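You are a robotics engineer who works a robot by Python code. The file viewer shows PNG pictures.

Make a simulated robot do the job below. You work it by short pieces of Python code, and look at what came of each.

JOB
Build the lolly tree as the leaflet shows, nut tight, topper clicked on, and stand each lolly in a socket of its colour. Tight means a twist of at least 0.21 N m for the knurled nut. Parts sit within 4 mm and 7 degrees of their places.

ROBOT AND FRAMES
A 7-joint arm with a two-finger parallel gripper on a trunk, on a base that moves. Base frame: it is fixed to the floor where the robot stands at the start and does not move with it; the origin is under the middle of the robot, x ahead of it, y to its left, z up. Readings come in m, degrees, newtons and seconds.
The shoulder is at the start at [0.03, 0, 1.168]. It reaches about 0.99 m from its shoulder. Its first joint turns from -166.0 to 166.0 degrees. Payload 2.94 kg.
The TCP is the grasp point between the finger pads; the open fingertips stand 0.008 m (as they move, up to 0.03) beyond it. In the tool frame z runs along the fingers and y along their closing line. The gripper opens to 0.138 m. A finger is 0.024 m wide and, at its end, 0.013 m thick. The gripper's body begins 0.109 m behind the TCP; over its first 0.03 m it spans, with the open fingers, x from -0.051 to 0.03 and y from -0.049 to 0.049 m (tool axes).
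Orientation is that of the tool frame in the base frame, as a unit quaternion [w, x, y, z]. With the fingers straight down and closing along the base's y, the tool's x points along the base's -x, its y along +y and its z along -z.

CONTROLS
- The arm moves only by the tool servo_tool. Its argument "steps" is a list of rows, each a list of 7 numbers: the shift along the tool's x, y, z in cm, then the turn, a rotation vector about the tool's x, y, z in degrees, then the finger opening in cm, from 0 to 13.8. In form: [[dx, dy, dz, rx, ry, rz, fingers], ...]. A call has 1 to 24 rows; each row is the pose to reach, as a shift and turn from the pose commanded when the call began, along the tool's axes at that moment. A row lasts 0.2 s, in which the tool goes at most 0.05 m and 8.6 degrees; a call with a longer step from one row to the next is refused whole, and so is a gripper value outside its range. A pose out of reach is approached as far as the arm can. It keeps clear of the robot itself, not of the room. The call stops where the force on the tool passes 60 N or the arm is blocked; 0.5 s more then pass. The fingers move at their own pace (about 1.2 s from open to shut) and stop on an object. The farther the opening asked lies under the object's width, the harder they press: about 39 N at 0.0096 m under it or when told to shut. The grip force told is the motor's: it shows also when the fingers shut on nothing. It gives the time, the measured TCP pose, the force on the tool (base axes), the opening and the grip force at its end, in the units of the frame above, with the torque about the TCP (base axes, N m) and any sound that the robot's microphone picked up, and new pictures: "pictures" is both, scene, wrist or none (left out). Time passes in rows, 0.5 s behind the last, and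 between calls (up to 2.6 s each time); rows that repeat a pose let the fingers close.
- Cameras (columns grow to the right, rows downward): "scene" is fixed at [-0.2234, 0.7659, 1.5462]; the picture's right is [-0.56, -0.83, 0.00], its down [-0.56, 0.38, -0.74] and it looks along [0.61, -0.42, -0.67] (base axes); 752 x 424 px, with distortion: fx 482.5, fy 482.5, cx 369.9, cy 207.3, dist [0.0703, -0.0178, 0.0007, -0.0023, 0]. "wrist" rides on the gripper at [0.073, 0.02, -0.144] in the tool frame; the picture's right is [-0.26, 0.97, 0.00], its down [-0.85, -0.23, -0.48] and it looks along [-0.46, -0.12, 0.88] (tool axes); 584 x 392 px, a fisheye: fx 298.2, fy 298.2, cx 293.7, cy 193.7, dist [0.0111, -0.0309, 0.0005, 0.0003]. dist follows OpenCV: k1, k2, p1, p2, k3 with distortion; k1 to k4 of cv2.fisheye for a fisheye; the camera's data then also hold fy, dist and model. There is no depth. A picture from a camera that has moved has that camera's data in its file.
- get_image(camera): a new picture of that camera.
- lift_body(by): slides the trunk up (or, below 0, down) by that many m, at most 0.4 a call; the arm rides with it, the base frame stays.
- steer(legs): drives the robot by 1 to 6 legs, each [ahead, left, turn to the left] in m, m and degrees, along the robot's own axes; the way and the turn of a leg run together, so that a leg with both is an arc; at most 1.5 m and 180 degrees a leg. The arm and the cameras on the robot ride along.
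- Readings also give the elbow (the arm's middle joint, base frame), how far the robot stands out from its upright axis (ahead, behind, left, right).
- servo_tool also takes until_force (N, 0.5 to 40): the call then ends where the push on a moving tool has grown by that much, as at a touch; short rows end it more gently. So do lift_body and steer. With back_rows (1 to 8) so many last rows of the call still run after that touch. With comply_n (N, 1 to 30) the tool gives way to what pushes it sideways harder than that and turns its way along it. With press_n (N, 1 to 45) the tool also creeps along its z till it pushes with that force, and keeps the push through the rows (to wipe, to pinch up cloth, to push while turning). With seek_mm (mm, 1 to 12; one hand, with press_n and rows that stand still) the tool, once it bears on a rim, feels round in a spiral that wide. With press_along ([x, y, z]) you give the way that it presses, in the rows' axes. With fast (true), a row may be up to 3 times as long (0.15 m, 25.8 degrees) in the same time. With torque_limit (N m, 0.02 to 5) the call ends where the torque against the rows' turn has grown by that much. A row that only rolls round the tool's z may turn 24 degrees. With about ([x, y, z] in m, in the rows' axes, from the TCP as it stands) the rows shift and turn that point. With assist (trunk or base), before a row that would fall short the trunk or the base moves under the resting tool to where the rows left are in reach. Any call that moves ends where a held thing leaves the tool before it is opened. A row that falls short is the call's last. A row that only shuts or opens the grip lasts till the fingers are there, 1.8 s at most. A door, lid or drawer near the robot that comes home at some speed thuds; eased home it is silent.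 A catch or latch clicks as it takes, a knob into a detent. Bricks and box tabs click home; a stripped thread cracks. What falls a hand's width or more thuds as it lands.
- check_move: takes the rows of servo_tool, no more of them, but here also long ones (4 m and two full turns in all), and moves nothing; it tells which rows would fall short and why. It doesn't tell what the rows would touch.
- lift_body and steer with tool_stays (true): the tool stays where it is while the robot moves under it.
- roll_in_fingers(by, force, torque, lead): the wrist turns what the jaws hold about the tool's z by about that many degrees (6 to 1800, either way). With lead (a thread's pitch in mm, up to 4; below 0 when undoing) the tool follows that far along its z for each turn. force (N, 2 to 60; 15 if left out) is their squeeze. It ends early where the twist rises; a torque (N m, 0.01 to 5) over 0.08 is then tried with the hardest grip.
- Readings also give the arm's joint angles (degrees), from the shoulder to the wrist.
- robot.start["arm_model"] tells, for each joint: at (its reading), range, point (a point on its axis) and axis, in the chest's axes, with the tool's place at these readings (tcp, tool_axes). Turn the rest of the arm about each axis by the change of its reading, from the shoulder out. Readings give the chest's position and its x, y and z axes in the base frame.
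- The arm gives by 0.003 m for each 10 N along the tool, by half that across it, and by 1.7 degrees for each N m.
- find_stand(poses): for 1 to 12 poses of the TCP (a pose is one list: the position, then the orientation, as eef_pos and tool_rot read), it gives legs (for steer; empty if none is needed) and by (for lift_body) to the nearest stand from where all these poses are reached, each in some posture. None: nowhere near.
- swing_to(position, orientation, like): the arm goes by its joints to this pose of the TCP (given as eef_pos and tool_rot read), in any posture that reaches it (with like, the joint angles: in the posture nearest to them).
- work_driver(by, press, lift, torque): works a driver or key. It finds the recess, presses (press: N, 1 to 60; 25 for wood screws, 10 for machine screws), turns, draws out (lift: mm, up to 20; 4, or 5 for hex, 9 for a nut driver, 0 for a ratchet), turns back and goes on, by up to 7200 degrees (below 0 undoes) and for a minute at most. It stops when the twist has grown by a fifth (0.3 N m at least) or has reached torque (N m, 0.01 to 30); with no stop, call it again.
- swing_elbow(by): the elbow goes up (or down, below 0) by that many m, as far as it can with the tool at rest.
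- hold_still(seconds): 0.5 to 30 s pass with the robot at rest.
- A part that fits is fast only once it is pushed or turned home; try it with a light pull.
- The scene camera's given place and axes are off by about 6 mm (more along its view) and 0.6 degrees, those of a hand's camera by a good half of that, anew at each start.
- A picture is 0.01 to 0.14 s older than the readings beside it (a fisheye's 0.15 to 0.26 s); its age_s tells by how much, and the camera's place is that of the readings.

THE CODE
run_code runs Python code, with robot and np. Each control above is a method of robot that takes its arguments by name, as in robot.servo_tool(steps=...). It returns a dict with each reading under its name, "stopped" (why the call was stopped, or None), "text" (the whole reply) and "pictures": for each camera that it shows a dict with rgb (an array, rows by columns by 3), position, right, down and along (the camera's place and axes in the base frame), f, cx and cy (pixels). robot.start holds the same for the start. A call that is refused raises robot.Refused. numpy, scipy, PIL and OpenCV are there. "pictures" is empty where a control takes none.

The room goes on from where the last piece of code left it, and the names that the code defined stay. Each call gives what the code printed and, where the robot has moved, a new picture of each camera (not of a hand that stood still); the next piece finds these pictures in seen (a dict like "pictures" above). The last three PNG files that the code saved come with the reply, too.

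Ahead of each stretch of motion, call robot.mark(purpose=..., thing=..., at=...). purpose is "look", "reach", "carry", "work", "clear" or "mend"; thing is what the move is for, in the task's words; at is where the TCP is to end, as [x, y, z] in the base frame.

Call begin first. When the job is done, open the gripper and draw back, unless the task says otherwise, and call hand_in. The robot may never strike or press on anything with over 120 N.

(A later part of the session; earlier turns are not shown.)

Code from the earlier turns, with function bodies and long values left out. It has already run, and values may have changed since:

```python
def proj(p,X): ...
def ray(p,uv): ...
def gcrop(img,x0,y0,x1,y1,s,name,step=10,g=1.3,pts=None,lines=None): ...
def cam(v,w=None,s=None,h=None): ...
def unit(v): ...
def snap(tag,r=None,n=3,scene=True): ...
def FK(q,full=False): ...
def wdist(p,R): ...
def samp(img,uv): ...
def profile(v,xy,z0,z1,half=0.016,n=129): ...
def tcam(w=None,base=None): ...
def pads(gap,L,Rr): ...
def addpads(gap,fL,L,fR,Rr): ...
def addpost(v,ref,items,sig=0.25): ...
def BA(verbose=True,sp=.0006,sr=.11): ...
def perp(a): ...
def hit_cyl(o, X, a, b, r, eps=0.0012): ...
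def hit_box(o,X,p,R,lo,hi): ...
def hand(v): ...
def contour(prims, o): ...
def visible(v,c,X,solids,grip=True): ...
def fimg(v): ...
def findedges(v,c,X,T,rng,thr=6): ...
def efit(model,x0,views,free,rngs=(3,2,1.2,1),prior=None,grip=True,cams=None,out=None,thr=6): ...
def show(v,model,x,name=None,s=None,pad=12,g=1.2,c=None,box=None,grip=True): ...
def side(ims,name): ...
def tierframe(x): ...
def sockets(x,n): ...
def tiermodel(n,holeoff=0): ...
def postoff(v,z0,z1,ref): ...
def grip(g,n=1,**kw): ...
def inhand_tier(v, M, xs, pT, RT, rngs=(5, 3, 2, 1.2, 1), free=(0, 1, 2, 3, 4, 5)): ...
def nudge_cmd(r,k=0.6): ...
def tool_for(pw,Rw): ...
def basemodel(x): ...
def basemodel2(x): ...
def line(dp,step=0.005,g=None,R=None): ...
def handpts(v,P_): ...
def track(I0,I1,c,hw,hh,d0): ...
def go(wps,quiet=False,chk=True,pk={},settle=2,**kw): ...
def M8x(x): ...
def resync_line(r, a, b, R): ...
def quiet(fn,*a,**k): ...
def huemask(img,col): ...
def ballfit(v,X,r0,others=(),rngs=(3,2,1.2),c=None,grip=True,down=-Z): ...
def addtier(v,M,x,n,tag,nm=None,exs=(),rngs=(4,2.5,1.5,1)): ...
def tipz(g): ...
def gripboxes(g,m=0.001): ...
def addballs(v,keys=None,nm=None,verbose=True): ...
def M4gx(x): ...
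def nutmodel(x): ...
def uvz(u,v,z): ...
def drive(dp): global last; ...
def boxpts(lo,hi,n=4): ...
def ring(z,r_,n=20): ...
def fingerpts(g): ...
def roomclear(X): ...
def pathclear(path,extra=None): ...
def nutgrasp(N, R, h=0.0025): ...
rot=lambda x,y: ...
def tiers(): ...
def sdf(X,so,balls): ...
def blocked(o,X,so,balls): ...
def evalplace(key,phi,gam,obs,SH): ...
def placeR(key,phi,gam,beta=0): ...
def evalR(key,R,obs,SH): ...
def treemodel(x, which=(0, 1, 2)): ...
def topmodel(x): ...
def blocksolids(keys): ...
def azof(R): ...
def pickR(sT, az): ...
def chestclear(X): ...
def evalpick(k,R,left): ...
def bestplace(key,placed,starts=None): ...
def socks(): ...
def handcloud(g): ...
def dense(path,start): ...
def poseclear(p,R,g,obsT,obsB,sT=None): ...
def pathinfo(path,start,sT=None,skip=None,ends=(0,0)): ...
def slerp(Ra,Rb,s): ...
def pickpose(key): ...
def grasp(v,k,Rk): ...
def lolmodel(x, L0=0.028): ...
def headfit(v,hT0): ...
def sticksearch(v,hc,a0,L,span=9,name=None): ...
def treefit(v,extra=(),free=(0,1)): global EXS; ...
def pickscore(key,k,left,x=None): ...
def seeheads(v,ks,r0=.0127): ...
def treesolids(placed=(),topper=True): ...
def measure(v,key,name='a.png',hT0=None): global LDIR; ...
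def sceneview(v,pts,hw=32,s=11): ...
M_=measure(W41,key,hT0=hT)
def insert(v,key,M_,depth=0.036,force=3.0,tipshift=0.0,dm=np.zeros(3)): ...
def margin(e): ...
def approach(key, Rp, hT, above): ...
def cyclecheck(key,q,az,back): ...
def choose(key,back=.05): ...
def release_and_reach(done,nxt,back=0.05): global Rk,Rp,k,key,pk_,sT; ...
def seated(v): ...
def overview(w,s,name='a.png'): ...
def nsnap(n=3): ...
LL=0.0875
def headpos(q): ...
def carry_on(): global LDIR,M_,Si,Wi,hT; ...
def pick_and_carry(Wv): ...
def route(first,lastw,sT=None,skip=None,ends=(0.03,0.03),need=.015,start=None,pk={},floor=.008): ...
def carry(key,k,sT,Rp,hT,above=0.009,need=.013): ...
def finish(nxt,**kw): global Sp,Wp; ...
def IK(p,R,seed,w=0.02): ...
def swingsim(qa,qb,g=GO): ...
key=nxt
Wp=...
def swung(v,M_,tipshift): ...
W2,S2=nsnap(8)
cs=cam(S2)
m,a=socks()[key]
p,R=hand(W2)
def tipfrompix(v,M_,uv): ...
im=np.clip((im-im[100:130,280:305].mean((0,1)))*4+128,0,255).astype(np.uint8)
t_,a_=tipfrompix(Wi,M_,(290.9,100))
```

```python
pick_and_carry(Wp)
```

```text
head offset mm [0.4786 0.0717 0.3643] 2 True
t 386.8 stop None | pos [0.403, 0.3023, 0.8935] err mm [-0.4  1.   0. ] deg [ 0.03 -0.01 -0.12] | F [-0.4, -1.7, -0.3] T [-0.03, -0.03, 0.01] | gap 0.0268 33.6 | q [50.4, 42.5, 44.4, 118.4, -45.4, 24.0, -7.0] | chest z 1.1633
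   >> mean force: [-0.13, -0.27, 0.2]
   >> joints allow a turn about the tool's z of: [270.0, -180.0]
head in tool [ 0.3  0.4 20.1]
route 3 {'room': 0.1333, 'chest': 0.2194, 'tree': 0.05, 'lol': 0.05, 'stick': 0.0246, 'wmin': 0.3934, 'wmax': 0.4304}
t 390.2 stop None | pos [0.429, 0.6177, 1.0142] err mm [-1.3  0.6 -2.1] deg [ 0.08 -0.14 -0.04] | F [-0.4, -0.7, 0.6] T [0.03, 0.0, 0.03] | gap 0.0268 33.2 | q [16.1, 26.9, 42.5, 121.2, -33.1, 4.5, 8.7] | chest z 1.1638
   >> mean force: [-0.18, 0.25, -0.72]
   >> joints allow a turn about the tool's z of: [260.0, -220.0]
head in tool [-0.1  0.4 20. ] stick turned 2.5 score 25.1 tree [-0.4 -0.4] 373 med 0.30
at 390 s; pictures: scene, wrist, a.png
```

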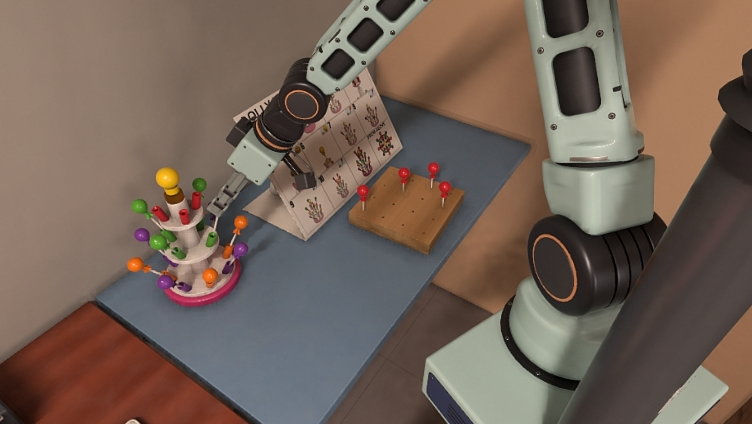

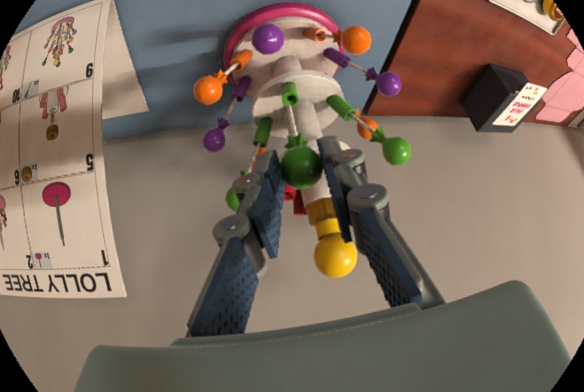

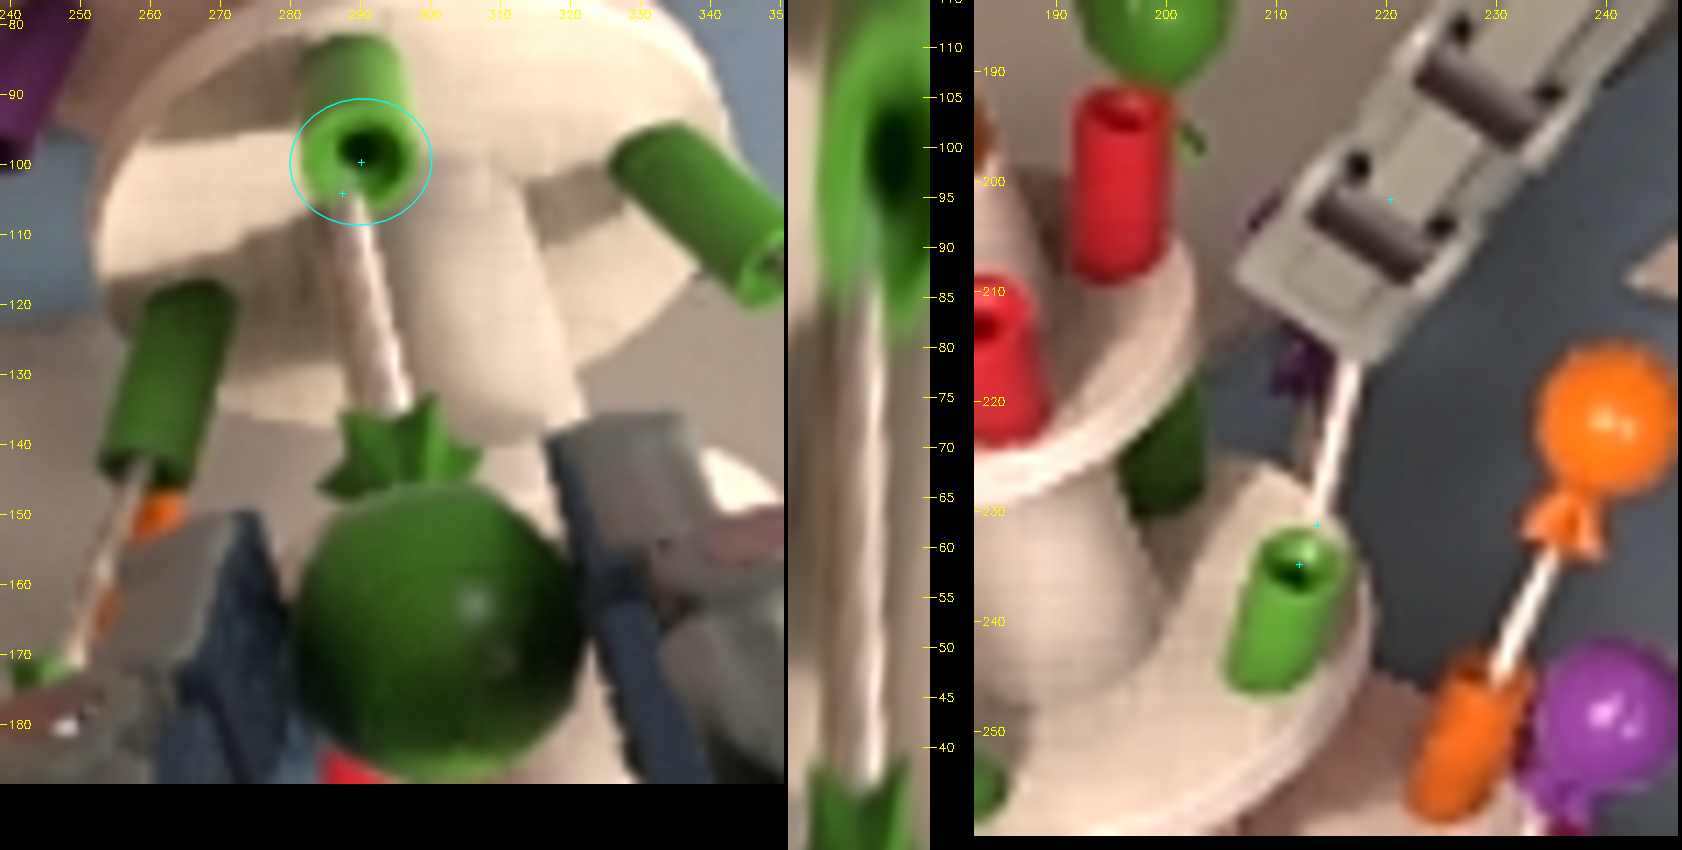

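```python
print(finish(('red',0), tipshift=-0.001))
```

```text
tip above mouth 8.1 mm, off axis [ 0.1 -2.7 -0. ] angle 2.5
t 393.0 stop stopped in row 11: the force on the tool changed by as much as was asked; the commanded pose now lies on the row's line, as far along as the tool got | pos [0.4392, 0.6286, 0.9807] err mm [-4.  -0.7  7.9] deg [-0.05  0.07  0.1 ] | F [-0.3, -0.8, 0.8] T [0.03, -0.03, 0.0] | gap 0.0268 33.5 | q [11.4, 32.5, 37.2, 118.7, -33.9, 1.4, 7.9] | chest z 1.1638
   >> joints allow a turn about the tool's z of: [280.0, -230.0]
   >> stopped in row 11: the force on the tool changed by as much as was asked; the commanded pose now lies on the row's line, as far along as the tool got
depth of tip in socket 29.3 mm
[-162.   26.    1.] {'wmax': 0.672, 'wmin': 0.655, 'room': 0.048, 'tree': 0.02, 'vis': 0.778, 'tilt': 11.978, 'azy': 15.987, 'ys': 0.58}
('red', 0) (0, 3) 26 {'lol': 0.055, 'room': 0.048, 'chest': 0.245, 'wmin': 0.4, 'wmax': 0.423}
route 3 {'room': 0.0798, 'chest': 0.2114, 'tree': 0.0152, 'lol': 0.05, 'wmin': 0.3751, 'wmax': 0.4051}
t 396.5 stop None | pos [0.4298, 0.3144, 0.9226] err mm [-1.  -0.7 -0.7] deg [-0.02 -0.1   0.22] | F [0.2, 0.1, 0.6] T [0.02, -0.01, 0.01] | gap 0.0341 0.0 | q [52.4, 38.8, 44.3, 121.7, -37.9, 11.5, -9.5] | chest z 1.1638
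   >> mean force: [0.16, -0.17, -0.49]
   >> joints allow a turn about the tool's z of: [280.0, -190.0]
{('orange', 180): ([-0.2, -0.0], 47), ('orange', 0): ([0.0, -3.6], 29), ('orange', 90): ([-0.3, -0.1], 37), ('orange', 270): ([-0.2, 0.8], 37), ('purple', 45): ([-0.1, -0.5], 35), ('purple', 315): ([-0.1, -0.6], 32), ('purple', 135): ([0.7, -0.4], 48), ('purple', 225): ([-0.4, 0.3], 46), ('green', 45): ([-0.6, 0.2], 35), ('green', 315): ([0.2, -0.3], 35), ('green', 135): ([-0.0, 0.9], 47), ('green', 225): ([0.9, -0.0], 44)}
True
at 397 s; pictures: scene, wrist, b.png
```

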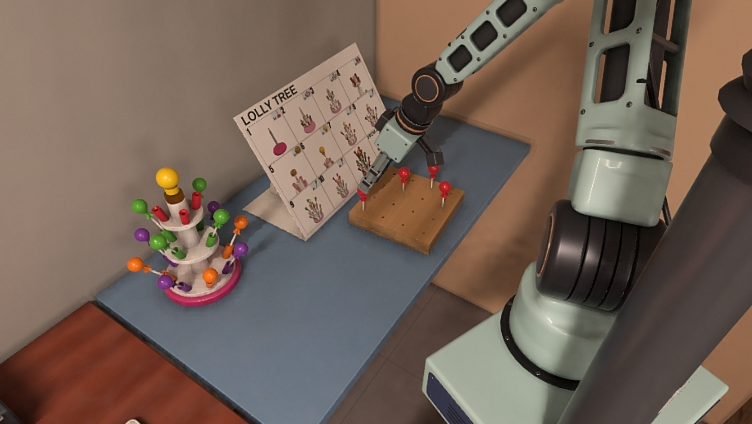

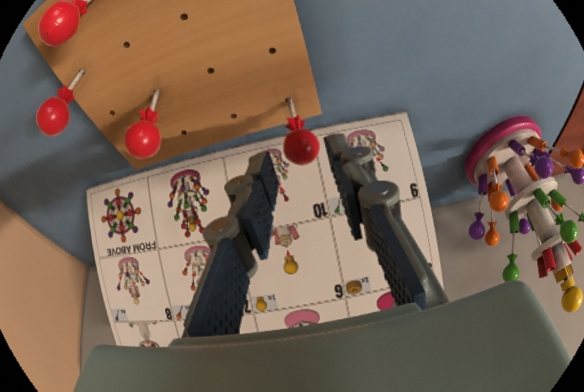

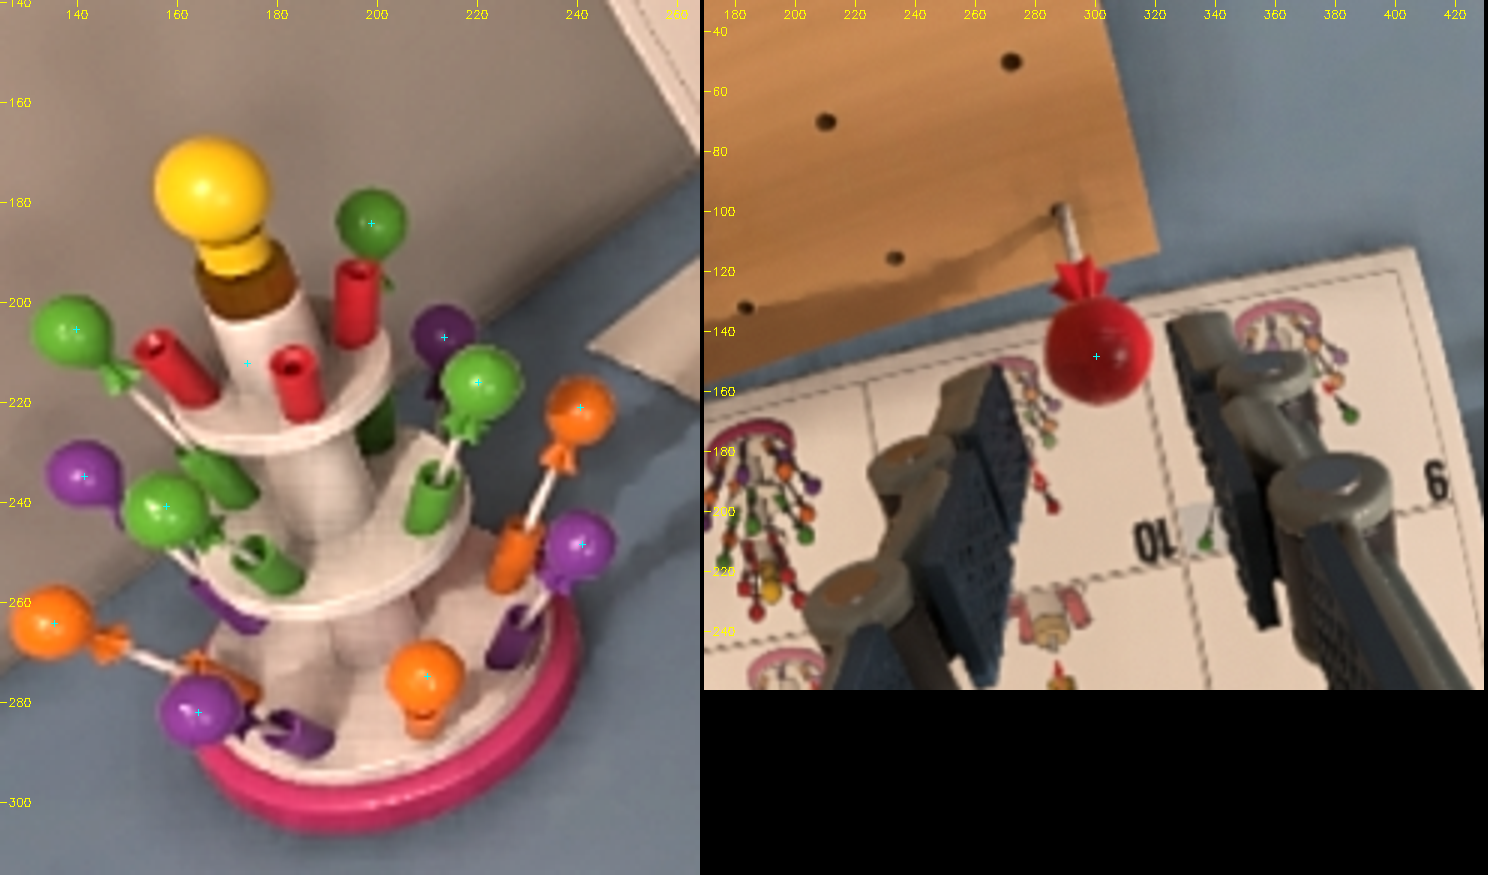

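```python
pick_and_carry(Wp)
```

```text
head offset mm [-1.0544  0.1233 -0.9635] 1 True
t 398.6 stop None | pos [0.4435, 0.3234, 0.8898] err mm [-0.2  1.3 -1.2] deg [ 0.08 -0.03  0.19] | F [-1.0, 1.9, -0.1] T [0.06, 0.02, -0.02] | gap 0.0275 31.5 | q [44.7, 42.1, 36.9, 119.4, -39.4, 7.5, -7.3] | chest z 1.1638
   >> mean force: [-0.05, -0.01, -0.15]
   >> joints allow a turn about the tool's z of: [280.0, -200.0]
head in tool [-0.3  0.1 19.9]
route 3 {'room': 0.0457, 'chest': 0.2555, 'tree': 0.0492, 'lol': 0.05, 'stick': 0.0227, 'wmin': 0.4214, 'wmax': 0.6826}
t 402.4 stop None | pos [0.5549, 0.6846, 1.0969] err mm [-1.5  2.  -1.1] deg [ 0.06 -0.15  0.1 ] | F [0.3, 0.1, 0.2] T [0.03, -0.02, 0.03] | gap 0.0275 31.6 | q [-8.7, 53.9, 43.4, 49.0, -33.8, 74.5, 24.5] | chest z 1.1636
   >> mean force: [0.24, -0.18, -0.37]
   >> joints allow a turn about the tool's z of: [160.0, -200.0]
head in tool [-0.3  0.2 19.9] stick turned 2.2 score 30.0 tree [-0.8  0.3] 258 med 0.29
at 402 s; pictures: scene, wrist, a.png
```

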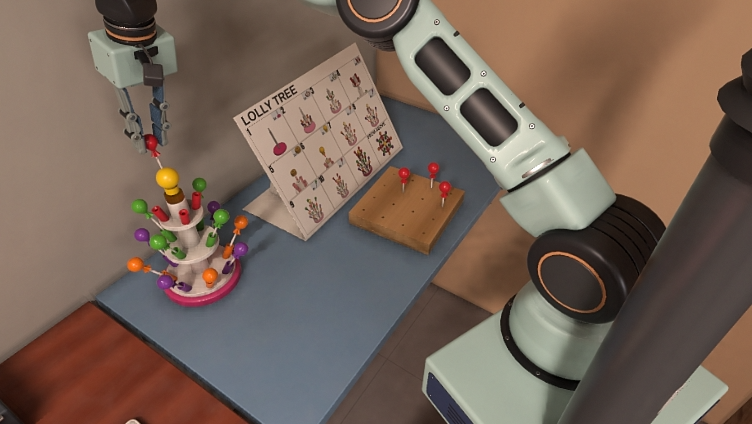

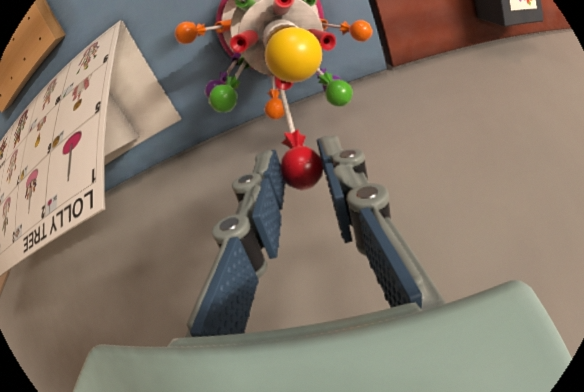

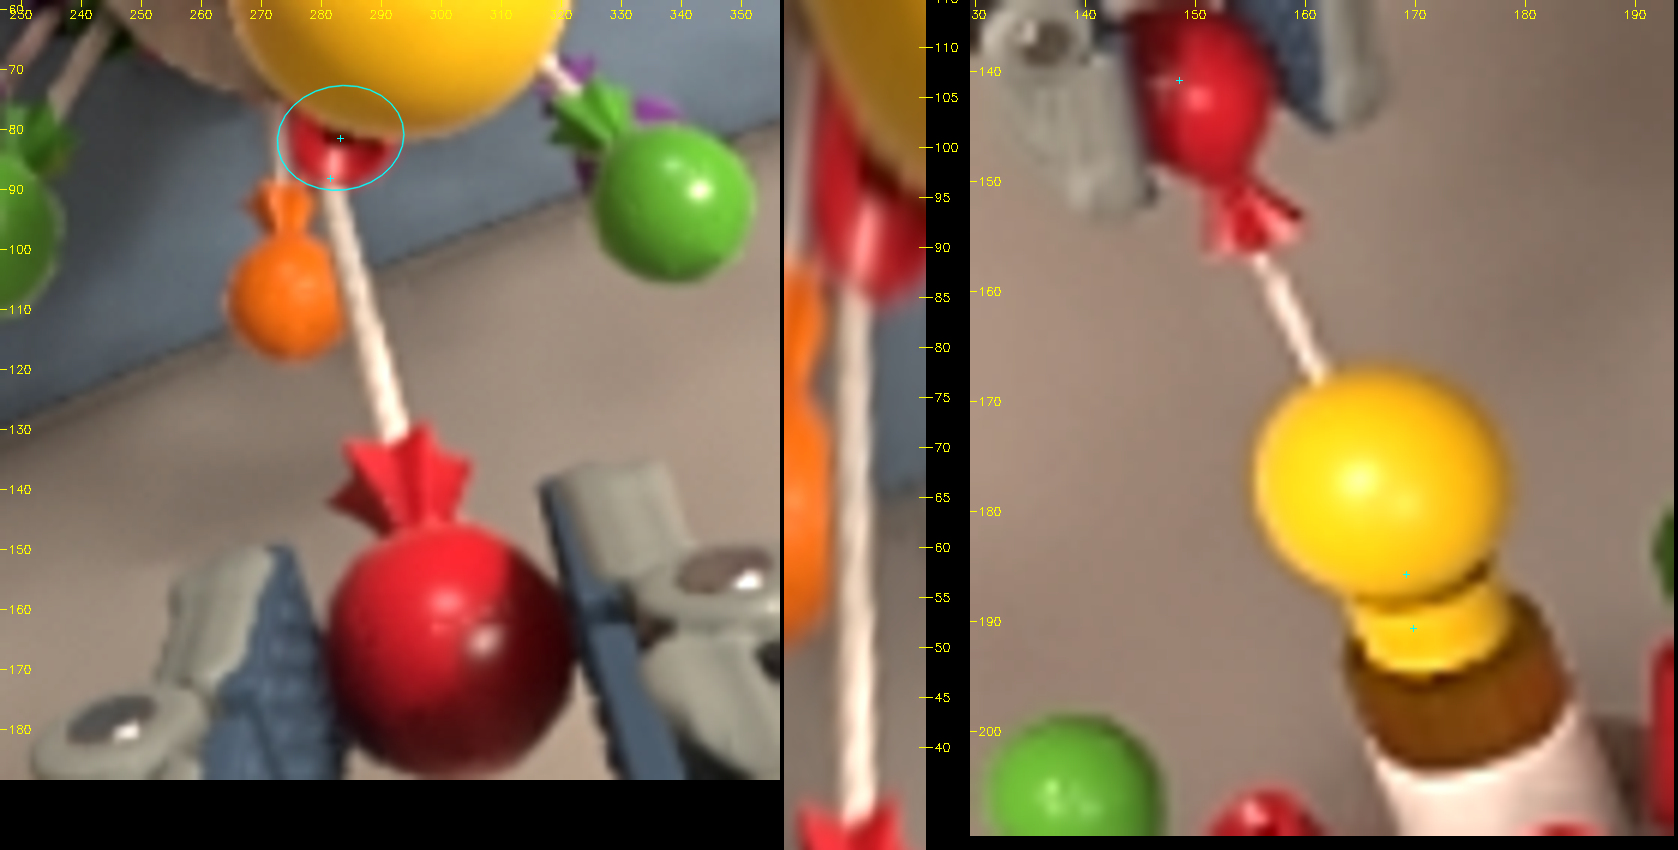

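```python
print(finish(('red',90), tipshift=-0.0015))
```

```text
tip above mouth 8.8 mm, off axis [-1.  -2.4  0.5] angle 2.4
t 405.1 stop stopped in row 11: the force on the tool changed by as much as was asked; the commanded pose now lies on the row's line, as far along as the tool got | pos [0.547, 0.6823, 1.0638] err mm [ 3.6  0.4 10.8] deg [ 0.12 -0.   -0.25] | F [1.1, 0.9, 0.4] T [0.08, -0.06, 0.01] | gap 0.0275 32.3 | q [-5.3, 54.1, 45.5, 56.4, -34.4, 69.0, 27.0] | chest z 1.1632
   >> joints allow a turn about the tool's z of: [160.0, -210.0]
   >> stopped in row 11: the force on the tool changed by as much as was asked; the commanded pose now lies on the row's line, as far along as the tool got
depth of tip in socket 26.3 mm
[158.  20.  -5.] {'wmax': 0.672, 'wmin': 0.658, 'room': 0.071, 'tree': 0.02, 'vis': 1.0, 'tilt': 7.683, 'azy': 74.553, 'ys': -1.788}
('red', 90) (2, 0) 66 {'lol': 0.025, 'room': 0.049, 'chest': 0.282, 'wmin': 0.475, 'wmax': 0.483}
route 3 {'room': 0.0638, 'chest': 0.281, 'tree': 0.022, 'lol': 0.0363, 'wmin': 0.4546, 'wmax': 0.6574}
t 409.7 stop None | pos [0.351, 0.1533, 0.9257] err mm [-1.8 -0.5 -0. ] deg [0.07 0.12 0.09] | F [-0.2, 0.0, 0.6] T [0.04, -0.02, 0.01] | gap 0.0347 0.0 | q [84.1, 57.9, 65.1, 107.1, -41.3, 49.8, -70.4] | chest z 1.1632
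   >> mean force: [0.2, -0.3, -0.1]
   >> joints allow a turn about the tool's z of: [320.0, -120.0]
{('orange', 180): ([-0.2, 0.0], 45), ('orange', 0): ([0.1, -3.4], 32), ('orange', 90): ([-0.3, -0.1], 37), ('orange', 270): ([-0.2, 0.5], 37), ('purple', 45): ([-0.1, -0.5], 35), ('purple', 315): ([-0.1, -0.6], 32), ('purple', 135): ([0.7, -0.4], 48), ('purple', 225): ([-0.4, 0.2], 46), ('green', 45): ([-0.5, 0.2], 35), ('green', 315): ([0.2, -0.3], 35), ('green', 135): ([0.0, 1.0], 47), ('green', 225): ([0.9, -0.1], 43), ('red', 0): ([-0.8, -0.4], 35)}
True
at 410 s; pictures: scene, wrist, b.png
```

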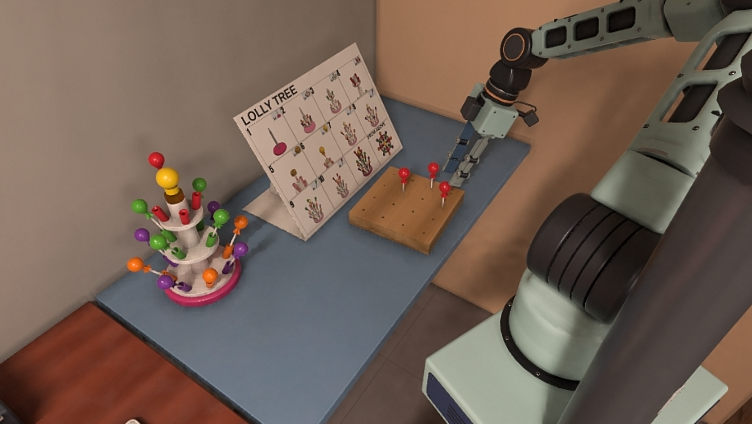

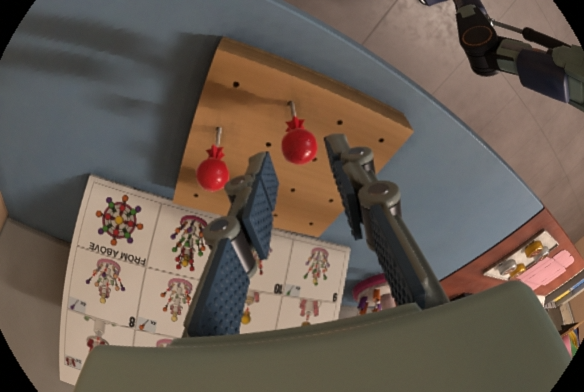

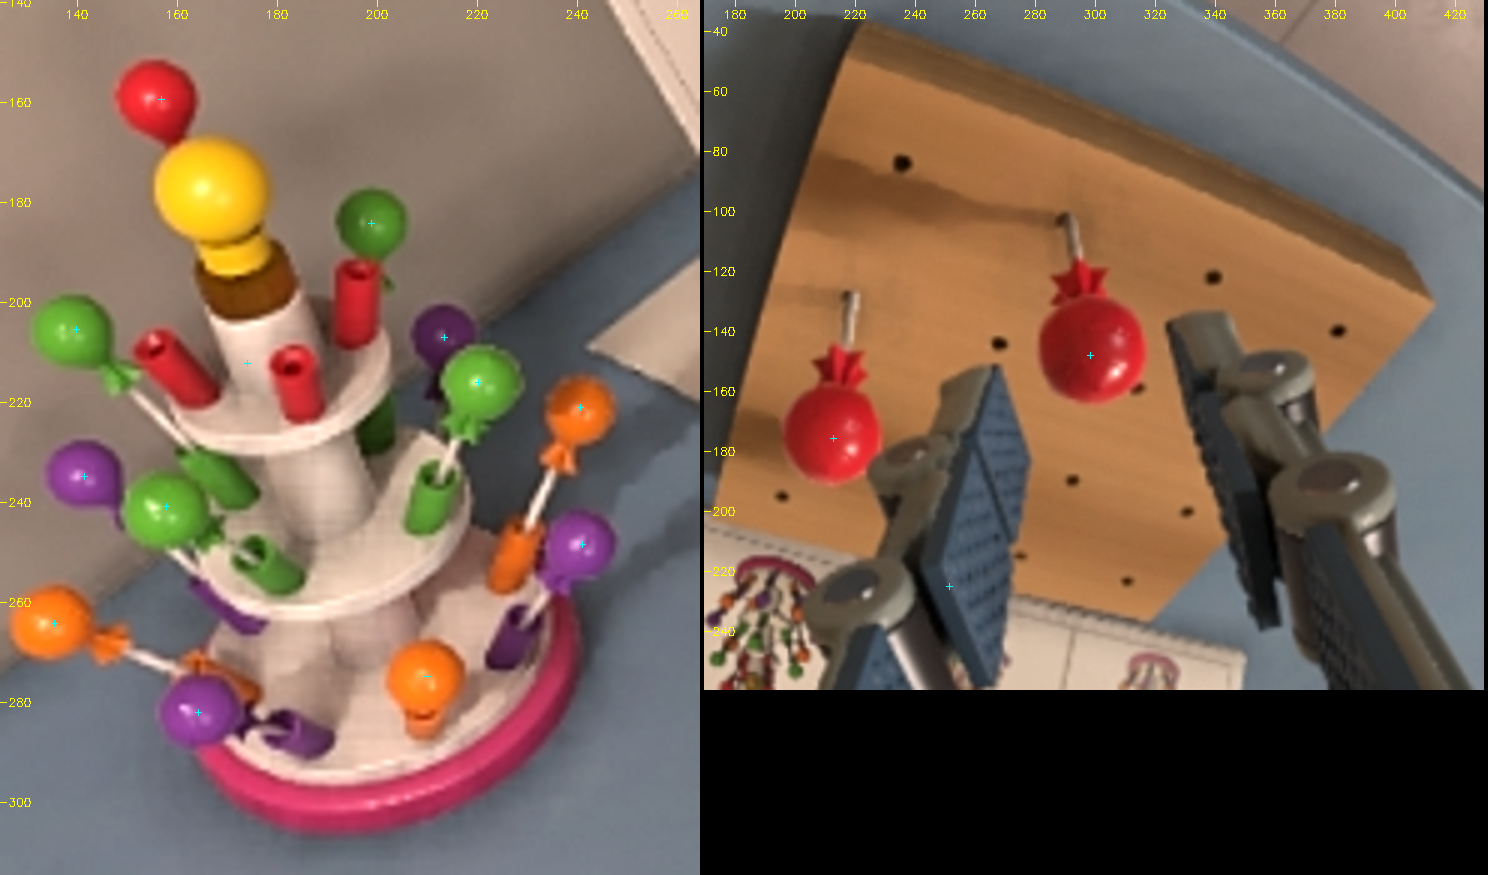

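```python
pick_and_carry(Wp)
```

```text
head offset mm [-0.9254 -0.7668 -0.9576] 2 True
t 411.9 stop None | pos [0.358, 0.1647, 0.8902] err mm [-0.2  1.4 -1.6] deg [ 0.17 -0.06 -0.17] | F [-0.1, -0.4, -0.2] T [0.01, 0.02, -0.01] | gap 0.025 23.5 | q [80.8, 60.3, 61.1, 107.3, -43.8, 45.6, -68.8] | chest z 1.1632
   >> mean force: [0.2, 0.16, -0.08]
   >> joints allow a turn about the tool's z of: [320.0, -120.0]
head in tool [ 2.1  0.2 20.9]
route 5 {'room': 0.0695, 'chest': 0.2426, 'tree': 0.05, 'lol': 0.05, 'stick': 0.0119, 'wmin': 0.444, 'wmax': 0.6841}
t 416.6 stop None | pos [0.4958, 0.7485, 1.0973] err mm [ 0.1  0.6 -2.2] deg [ 0.02 -0.16  0.04] | F [0.8, 0.7, 0.2] T [-0.01, 0.0, -0.02] | gap 0.025 23.1 | q [-15.6, 57.0, 53.5, 47.1, -46.5, 83.7, -23.1] | chest z 1.1612
   >> mean force: [0.14, -0.09, 0.12]
   >> joints allow a turn about the tool's z of: [210.0, -150.0]
head in tool [ 2.   0.2 20.8] stick turned 2.1 score 27.3 tree [ 0.5 -1. ] 364 med 0.27
at 417 s; pictures: scene, wrist, a.png
```

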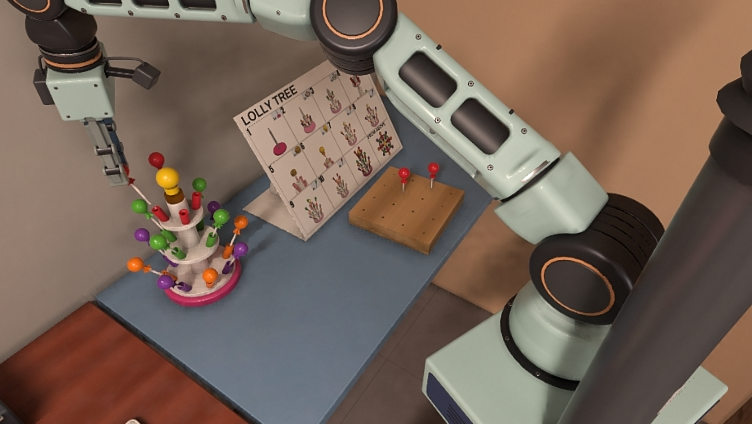

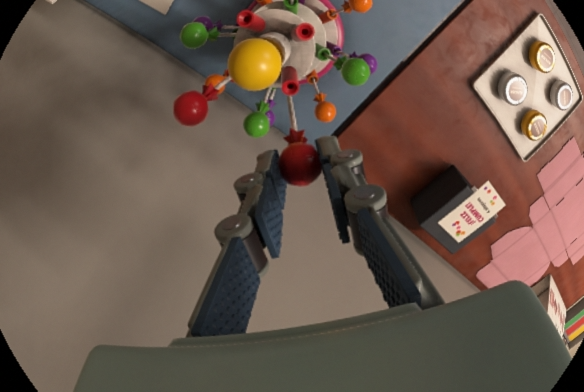

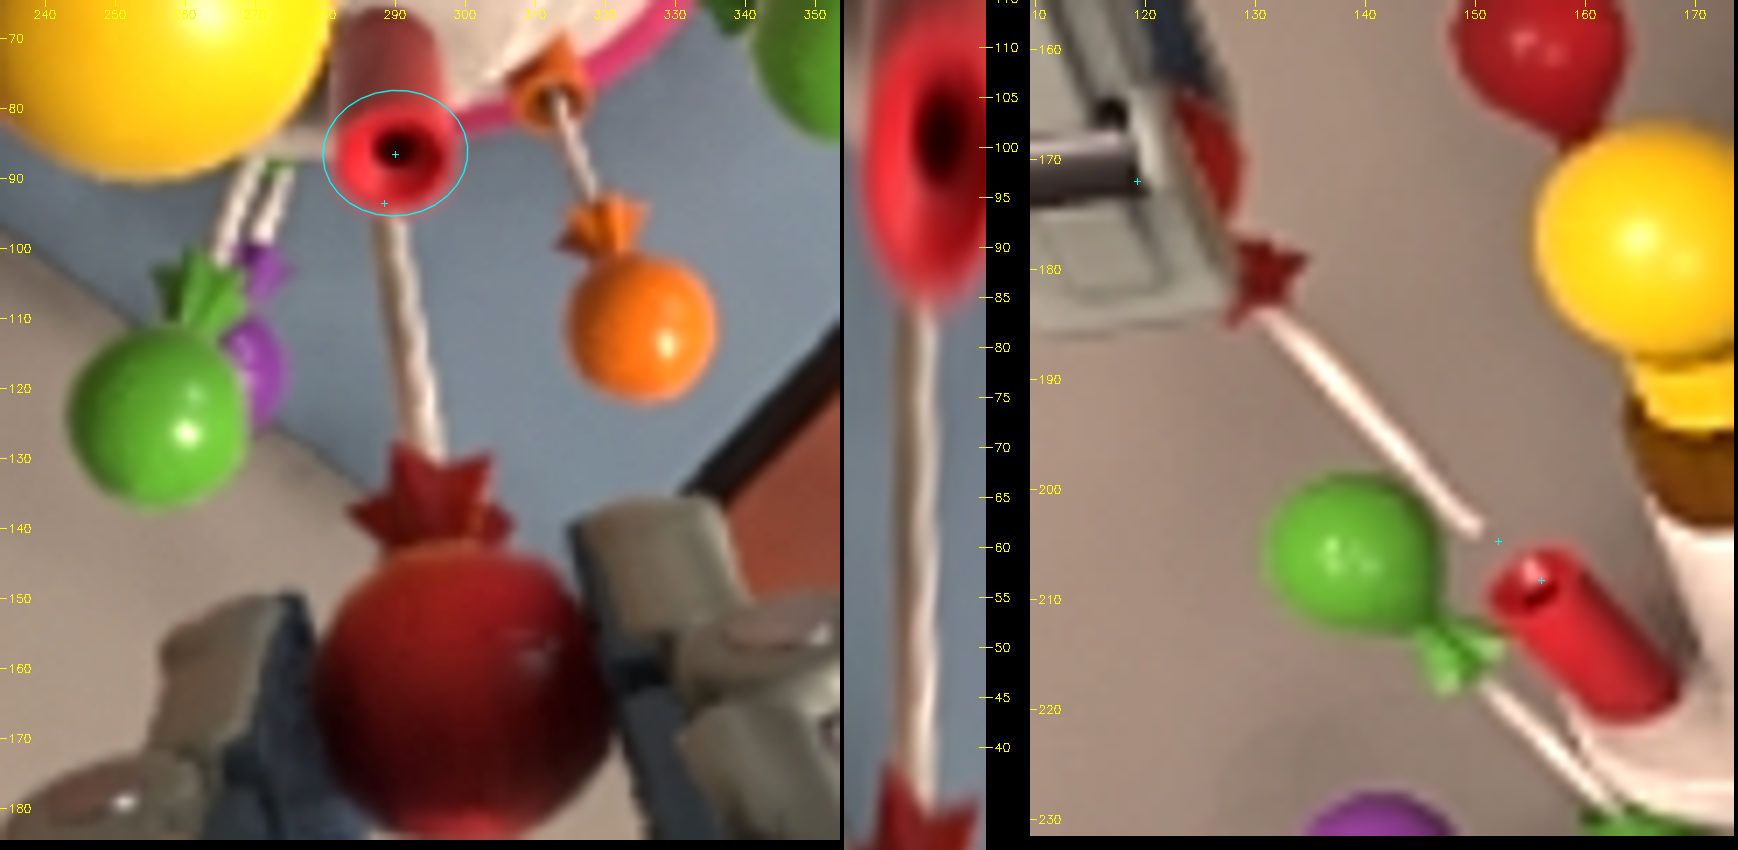

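```python
print(finish(('red',270), tipshift=-0.002))
```

```text
tip above mouth 8.6 mm, off axis [-2.6 -2.3  1. ] angle 2.3
t 419.5 stop stopped in row 12: the force on the tool changed by as much as was asked; the commanded pose now lies on the row's line, as far along as the tool got | pos [0.4962, 0.7368, 1.0633] err mm [0.3 4.1 8.2] deg [-0.06 -0.07 -0.18] | F [-1.1, 0.8, 0.5] T [0.09, 0.01, 0.01] | gap 0.0243 20.0 | q [-12.5, 57.8, 52.8, 52.4, -45.4, 79.6, -21.9] | chest z 1.1611
   >> joints allow a turn about the tool's z of: [210.0, -150.0]
   >> stopped in row 12: the force on the tool changed by as much as was asked; the commanded pose now lies on the row's line, as far along as the tool got
depth of tip in socket 28.5 mm
[-7. 15.  0.] {'wmax': 0.589, 'wmin': 0.582, 'room': 0.1, 'tree': 0.02, 'vis': 1.0, 'tilt': 31.021, 'azy': 83.564, 'ys': 0.04}
('red', 270) (2, 2) 81 {'lol': 0.042, 'room': 0.05, 'chest': 0.389, 'wmin': 0.556, 'wmax': 0.564}
route 3 {'room': 0.0758, 'chest': 0.3523, 'tree': 0.0157, 'lol': 0.0435, 'wmin': 0.5265, 'wmax': 0.669}
t 424.0 stop None | pos [0.4499, 0.2001, 0.9277] err mm [ 0.4 -0.1  0.6] deg [-0.16 -0.05 -0.09] | F [0.1, -0.7, -0.3] T [-0.01, 0.0, -0.03] | gap 0.0336 0.1 | q [61.2, 61.4, 60.0, 87.7, -40.9, 60.8, -77.0] | chest z 1.1617
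   >> mean force: [0.13, -0.03, -0.26]
   >> joints allow a turn about the tool's z of: [310.0, -110.0]
{('orange', 180): ([-0.2, -0.1], 46), ('orange', 0): ([-1.8, -0.6], 26), ('orange', 90): ([-0.3, -0.1], 37), ('orange', 270): ([-0.2, 0.4], 37), ('purple', 45): ([-0.1, -0.5], 35), ('purple', 315): ([-0.1, -0.6], 32), ('purple', 135): ([0.7, -0.4], 48), ('purple', 225): ([-0.4, 0.2], 45), ('green', 45): ([-0.6, 0.3], 30), ('green', 315): ([0.1, -0.3], 35), ('green', 135): ([0.0, 1.0], 47), ('green', 225): ([0.9, -0.0], 43), ('red', 0): ([-0.7, -0.4], 35), ('red', 90): ([-0.4, -0.2], 37)}
True
at 424 s; pictures: scene, wrist, b.png
```

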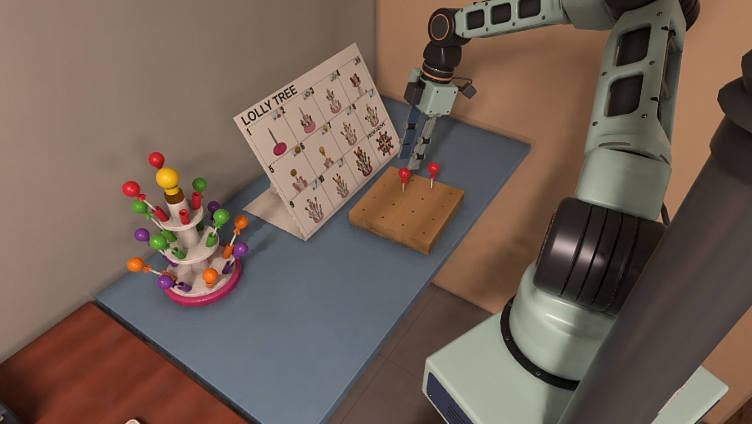

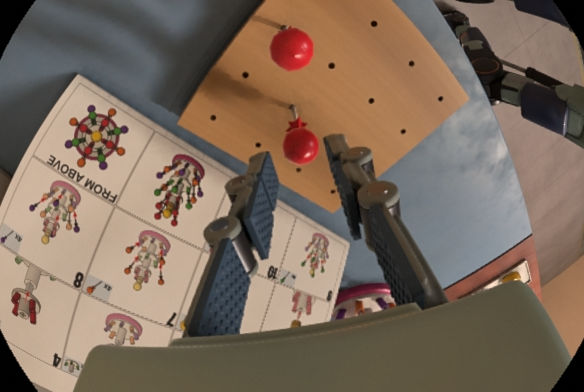

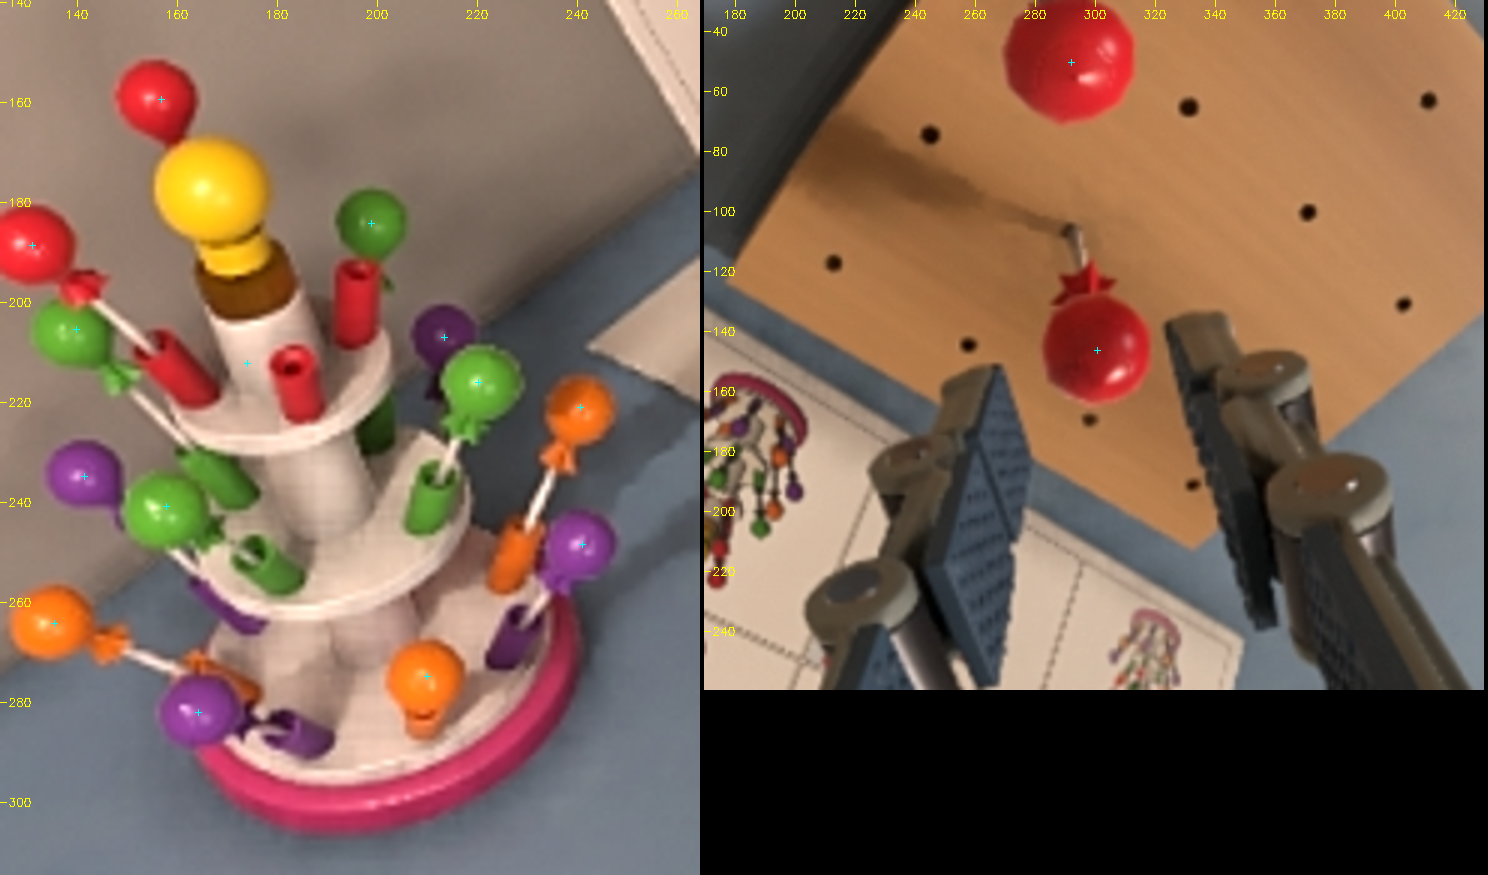

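```python
pick_and_carry(Wp)
```

```text
head offset mm [ 0.0144 -0.5118 -0.2606] 2 True
t 426.1 stop None | pos [0.4506, 0.2091, 0.8915] err mm [-0.4  0.4 -1.4] deg [-0.07 -0.04 -0.03] | F [0.8, 0.0, 0.3] T [0.01, -0.01, -0.01] | gap 0.0283 39.0 | q [59.6, 63.8, 57.4, 88.8, -42.7, 56.9, -76.0] | chest z 1.1617
   >> mean force: [0.2, 0.05, 0.0]
   >> joints allow a turn about the tool's z of: [310.0, -110.0]
head in tool [-0.3  0.3 19.8]
route 3 {'room': 0.1017, 'chest': 0.3739, 'tree': 0.05, 'lol': 0.05, 'stick': 0.0248, 'wmin': 0.5547, 'wmax': 0.5942}
t 429.9 stop None | pos [0.4966, 0.6145, 1.0942] err mm [-1.2  1.6 -1.3] deg [0.33 0.14 0.03] | F [0.4, 0.1, 0.0] T [0.04, -0.01, -0.03] | gap 0.0283 38.8 | q [27.1, 54.5, 70.0, 79.0, -25.7, 60.0, -49.6] | chest z 1.1608
   >> mean force: [-0.04, 0.19, -0.33]
   >> joints allow a turn about the tool's z of: [260.0, -140.0]
head in tool [-0.4  0.2 19.8] stick turned 2.4 score 28.0 tree [ 0.3 -1. ] 419 med 0.29
at 430 s; pictures: scene, wrist, a.png
```

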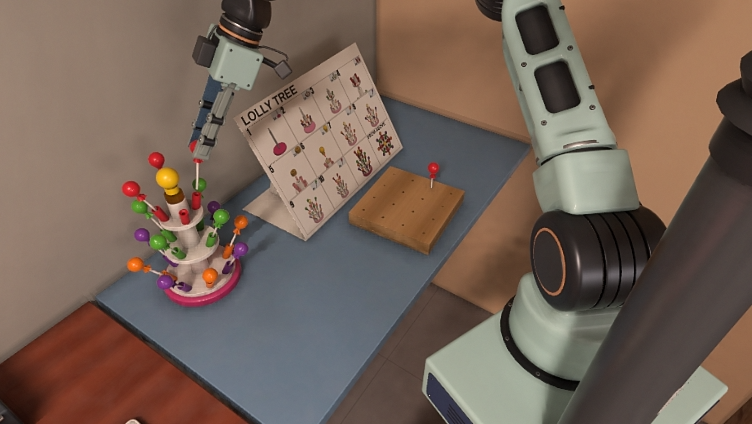

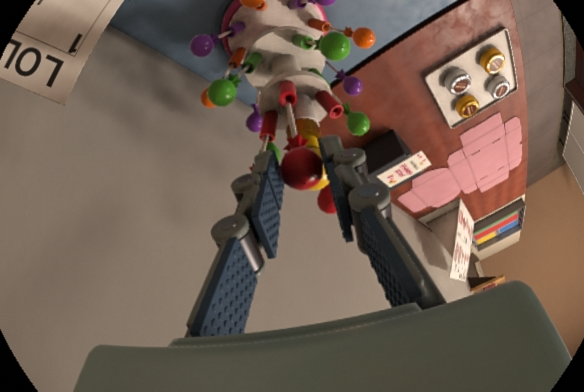

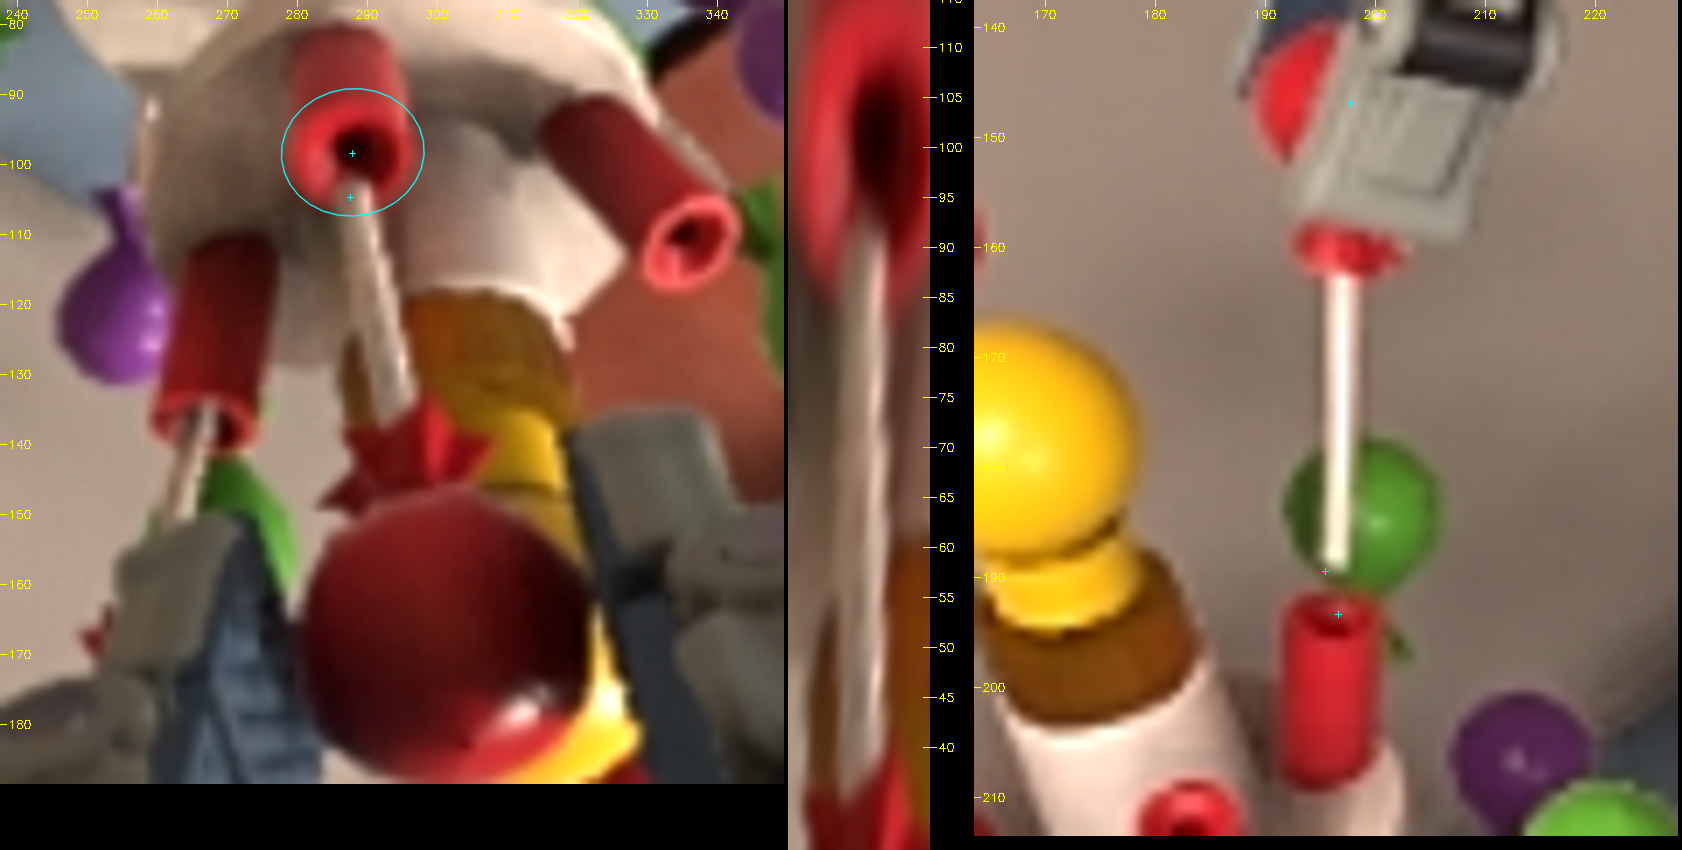

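```python
print(finish(('red',180), tipshift=0.0035))
```

```text
tip above mouth 7.8 mm, off axis [-0.3 -1.2  0.1] angle 2.4
t 432.6 stop stopped in row 11: the force on the tool changed by as much as was asked; the commanded pose now lies on the row's line, as far along as the tool got | pos [0.498, 0.6218, 1.0594] err mm [-1.  -2.1  9.5] deg [ 0.11 -0.1   0.03] | F [-0.9, -0.3, 0.7] T [0.0, -0.01, -0.03] | gap 0.0283 38.5 | q [25.6, 57.5, 68.0, 79.4, -26.3, 57.5, -50.6] | chest z 1.1608
   >> joints allow a turn about the tool's z of: [260.0, -140.0]
   >> stopped in row 11: the force on the tool changed by as much as was asked; the commanded pose now lies on the row's line, as far along as the tool got
depth of tip in socket 28.3 mm
[10. 15.  3.] {'wmax': 0.493, 'wmin': 0.491, 'room': 0.159, 'tree': 0.02, 'vis': 1.0, 'tilt': 30.893, 'azy': 6.882, 'ys': 0.873}
('red', 180) (3, 1) 16 {'lol': 0.05, 'room': 0.05, 'chest': 0.279, 'wmin': 0.482, 'wmax': 0.499}
route 3 {'room': 0.0837, 'chest': 0.2774, 'tree': 0.0169, 'lol': 0.05, 'wmin': 0.4722, 'wmax': 0.5903}
t 436.9 stop None | pos [0.4169, 0.1438, 0.9274] err mm [1.5 0.9 0.3] deg [0.14 0.14 0.02] | F [-0.6, 0.3, 0.2] T [0.01, -0.01, 0.04] | gap 0.0334 0.1 | q [62.2, 42.9, 41.9, 105.0, -28.9, 33.6, -23.7] | chest z 1.1607
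   >> mean force: [0.06, 0.13, 0.01]
   >> joints allow a turn about the tool's z of: [260.0, -170.0]
{('orange', 180): ([-0.2, -0.1], 46), ('orange', 0): ([0.1, -2.8], 32), ('orange', 90): ([-0.3, -0.1], 37), ('orange', 270): ([-0.1, 0.4], 37), ('purple', 45): ([-0.1, -0.5], 35), ('purple', 315): ([-0.1, -0.6], 32), ('purple', 135): ([0.7, -0.4], 48), ('purple', 225): ([-0.3, 0.2], 46), ('green', 45): ([-0.5, 0.3], 31), ('green', 315): ([0.2, -0.2], 32), ('green', 135): ([0.0, 1.1], 48), ('green', 225): ([0.9, -0.0], 44), ('red', 0): ([-0.7, -0.4], 35), ('red', 90): ([-0.3, -0.2], 37), ('red', 270): ([0.1, -0.3], 36)}
True
at 437 s; pictures: scene, wrist, b.png
```

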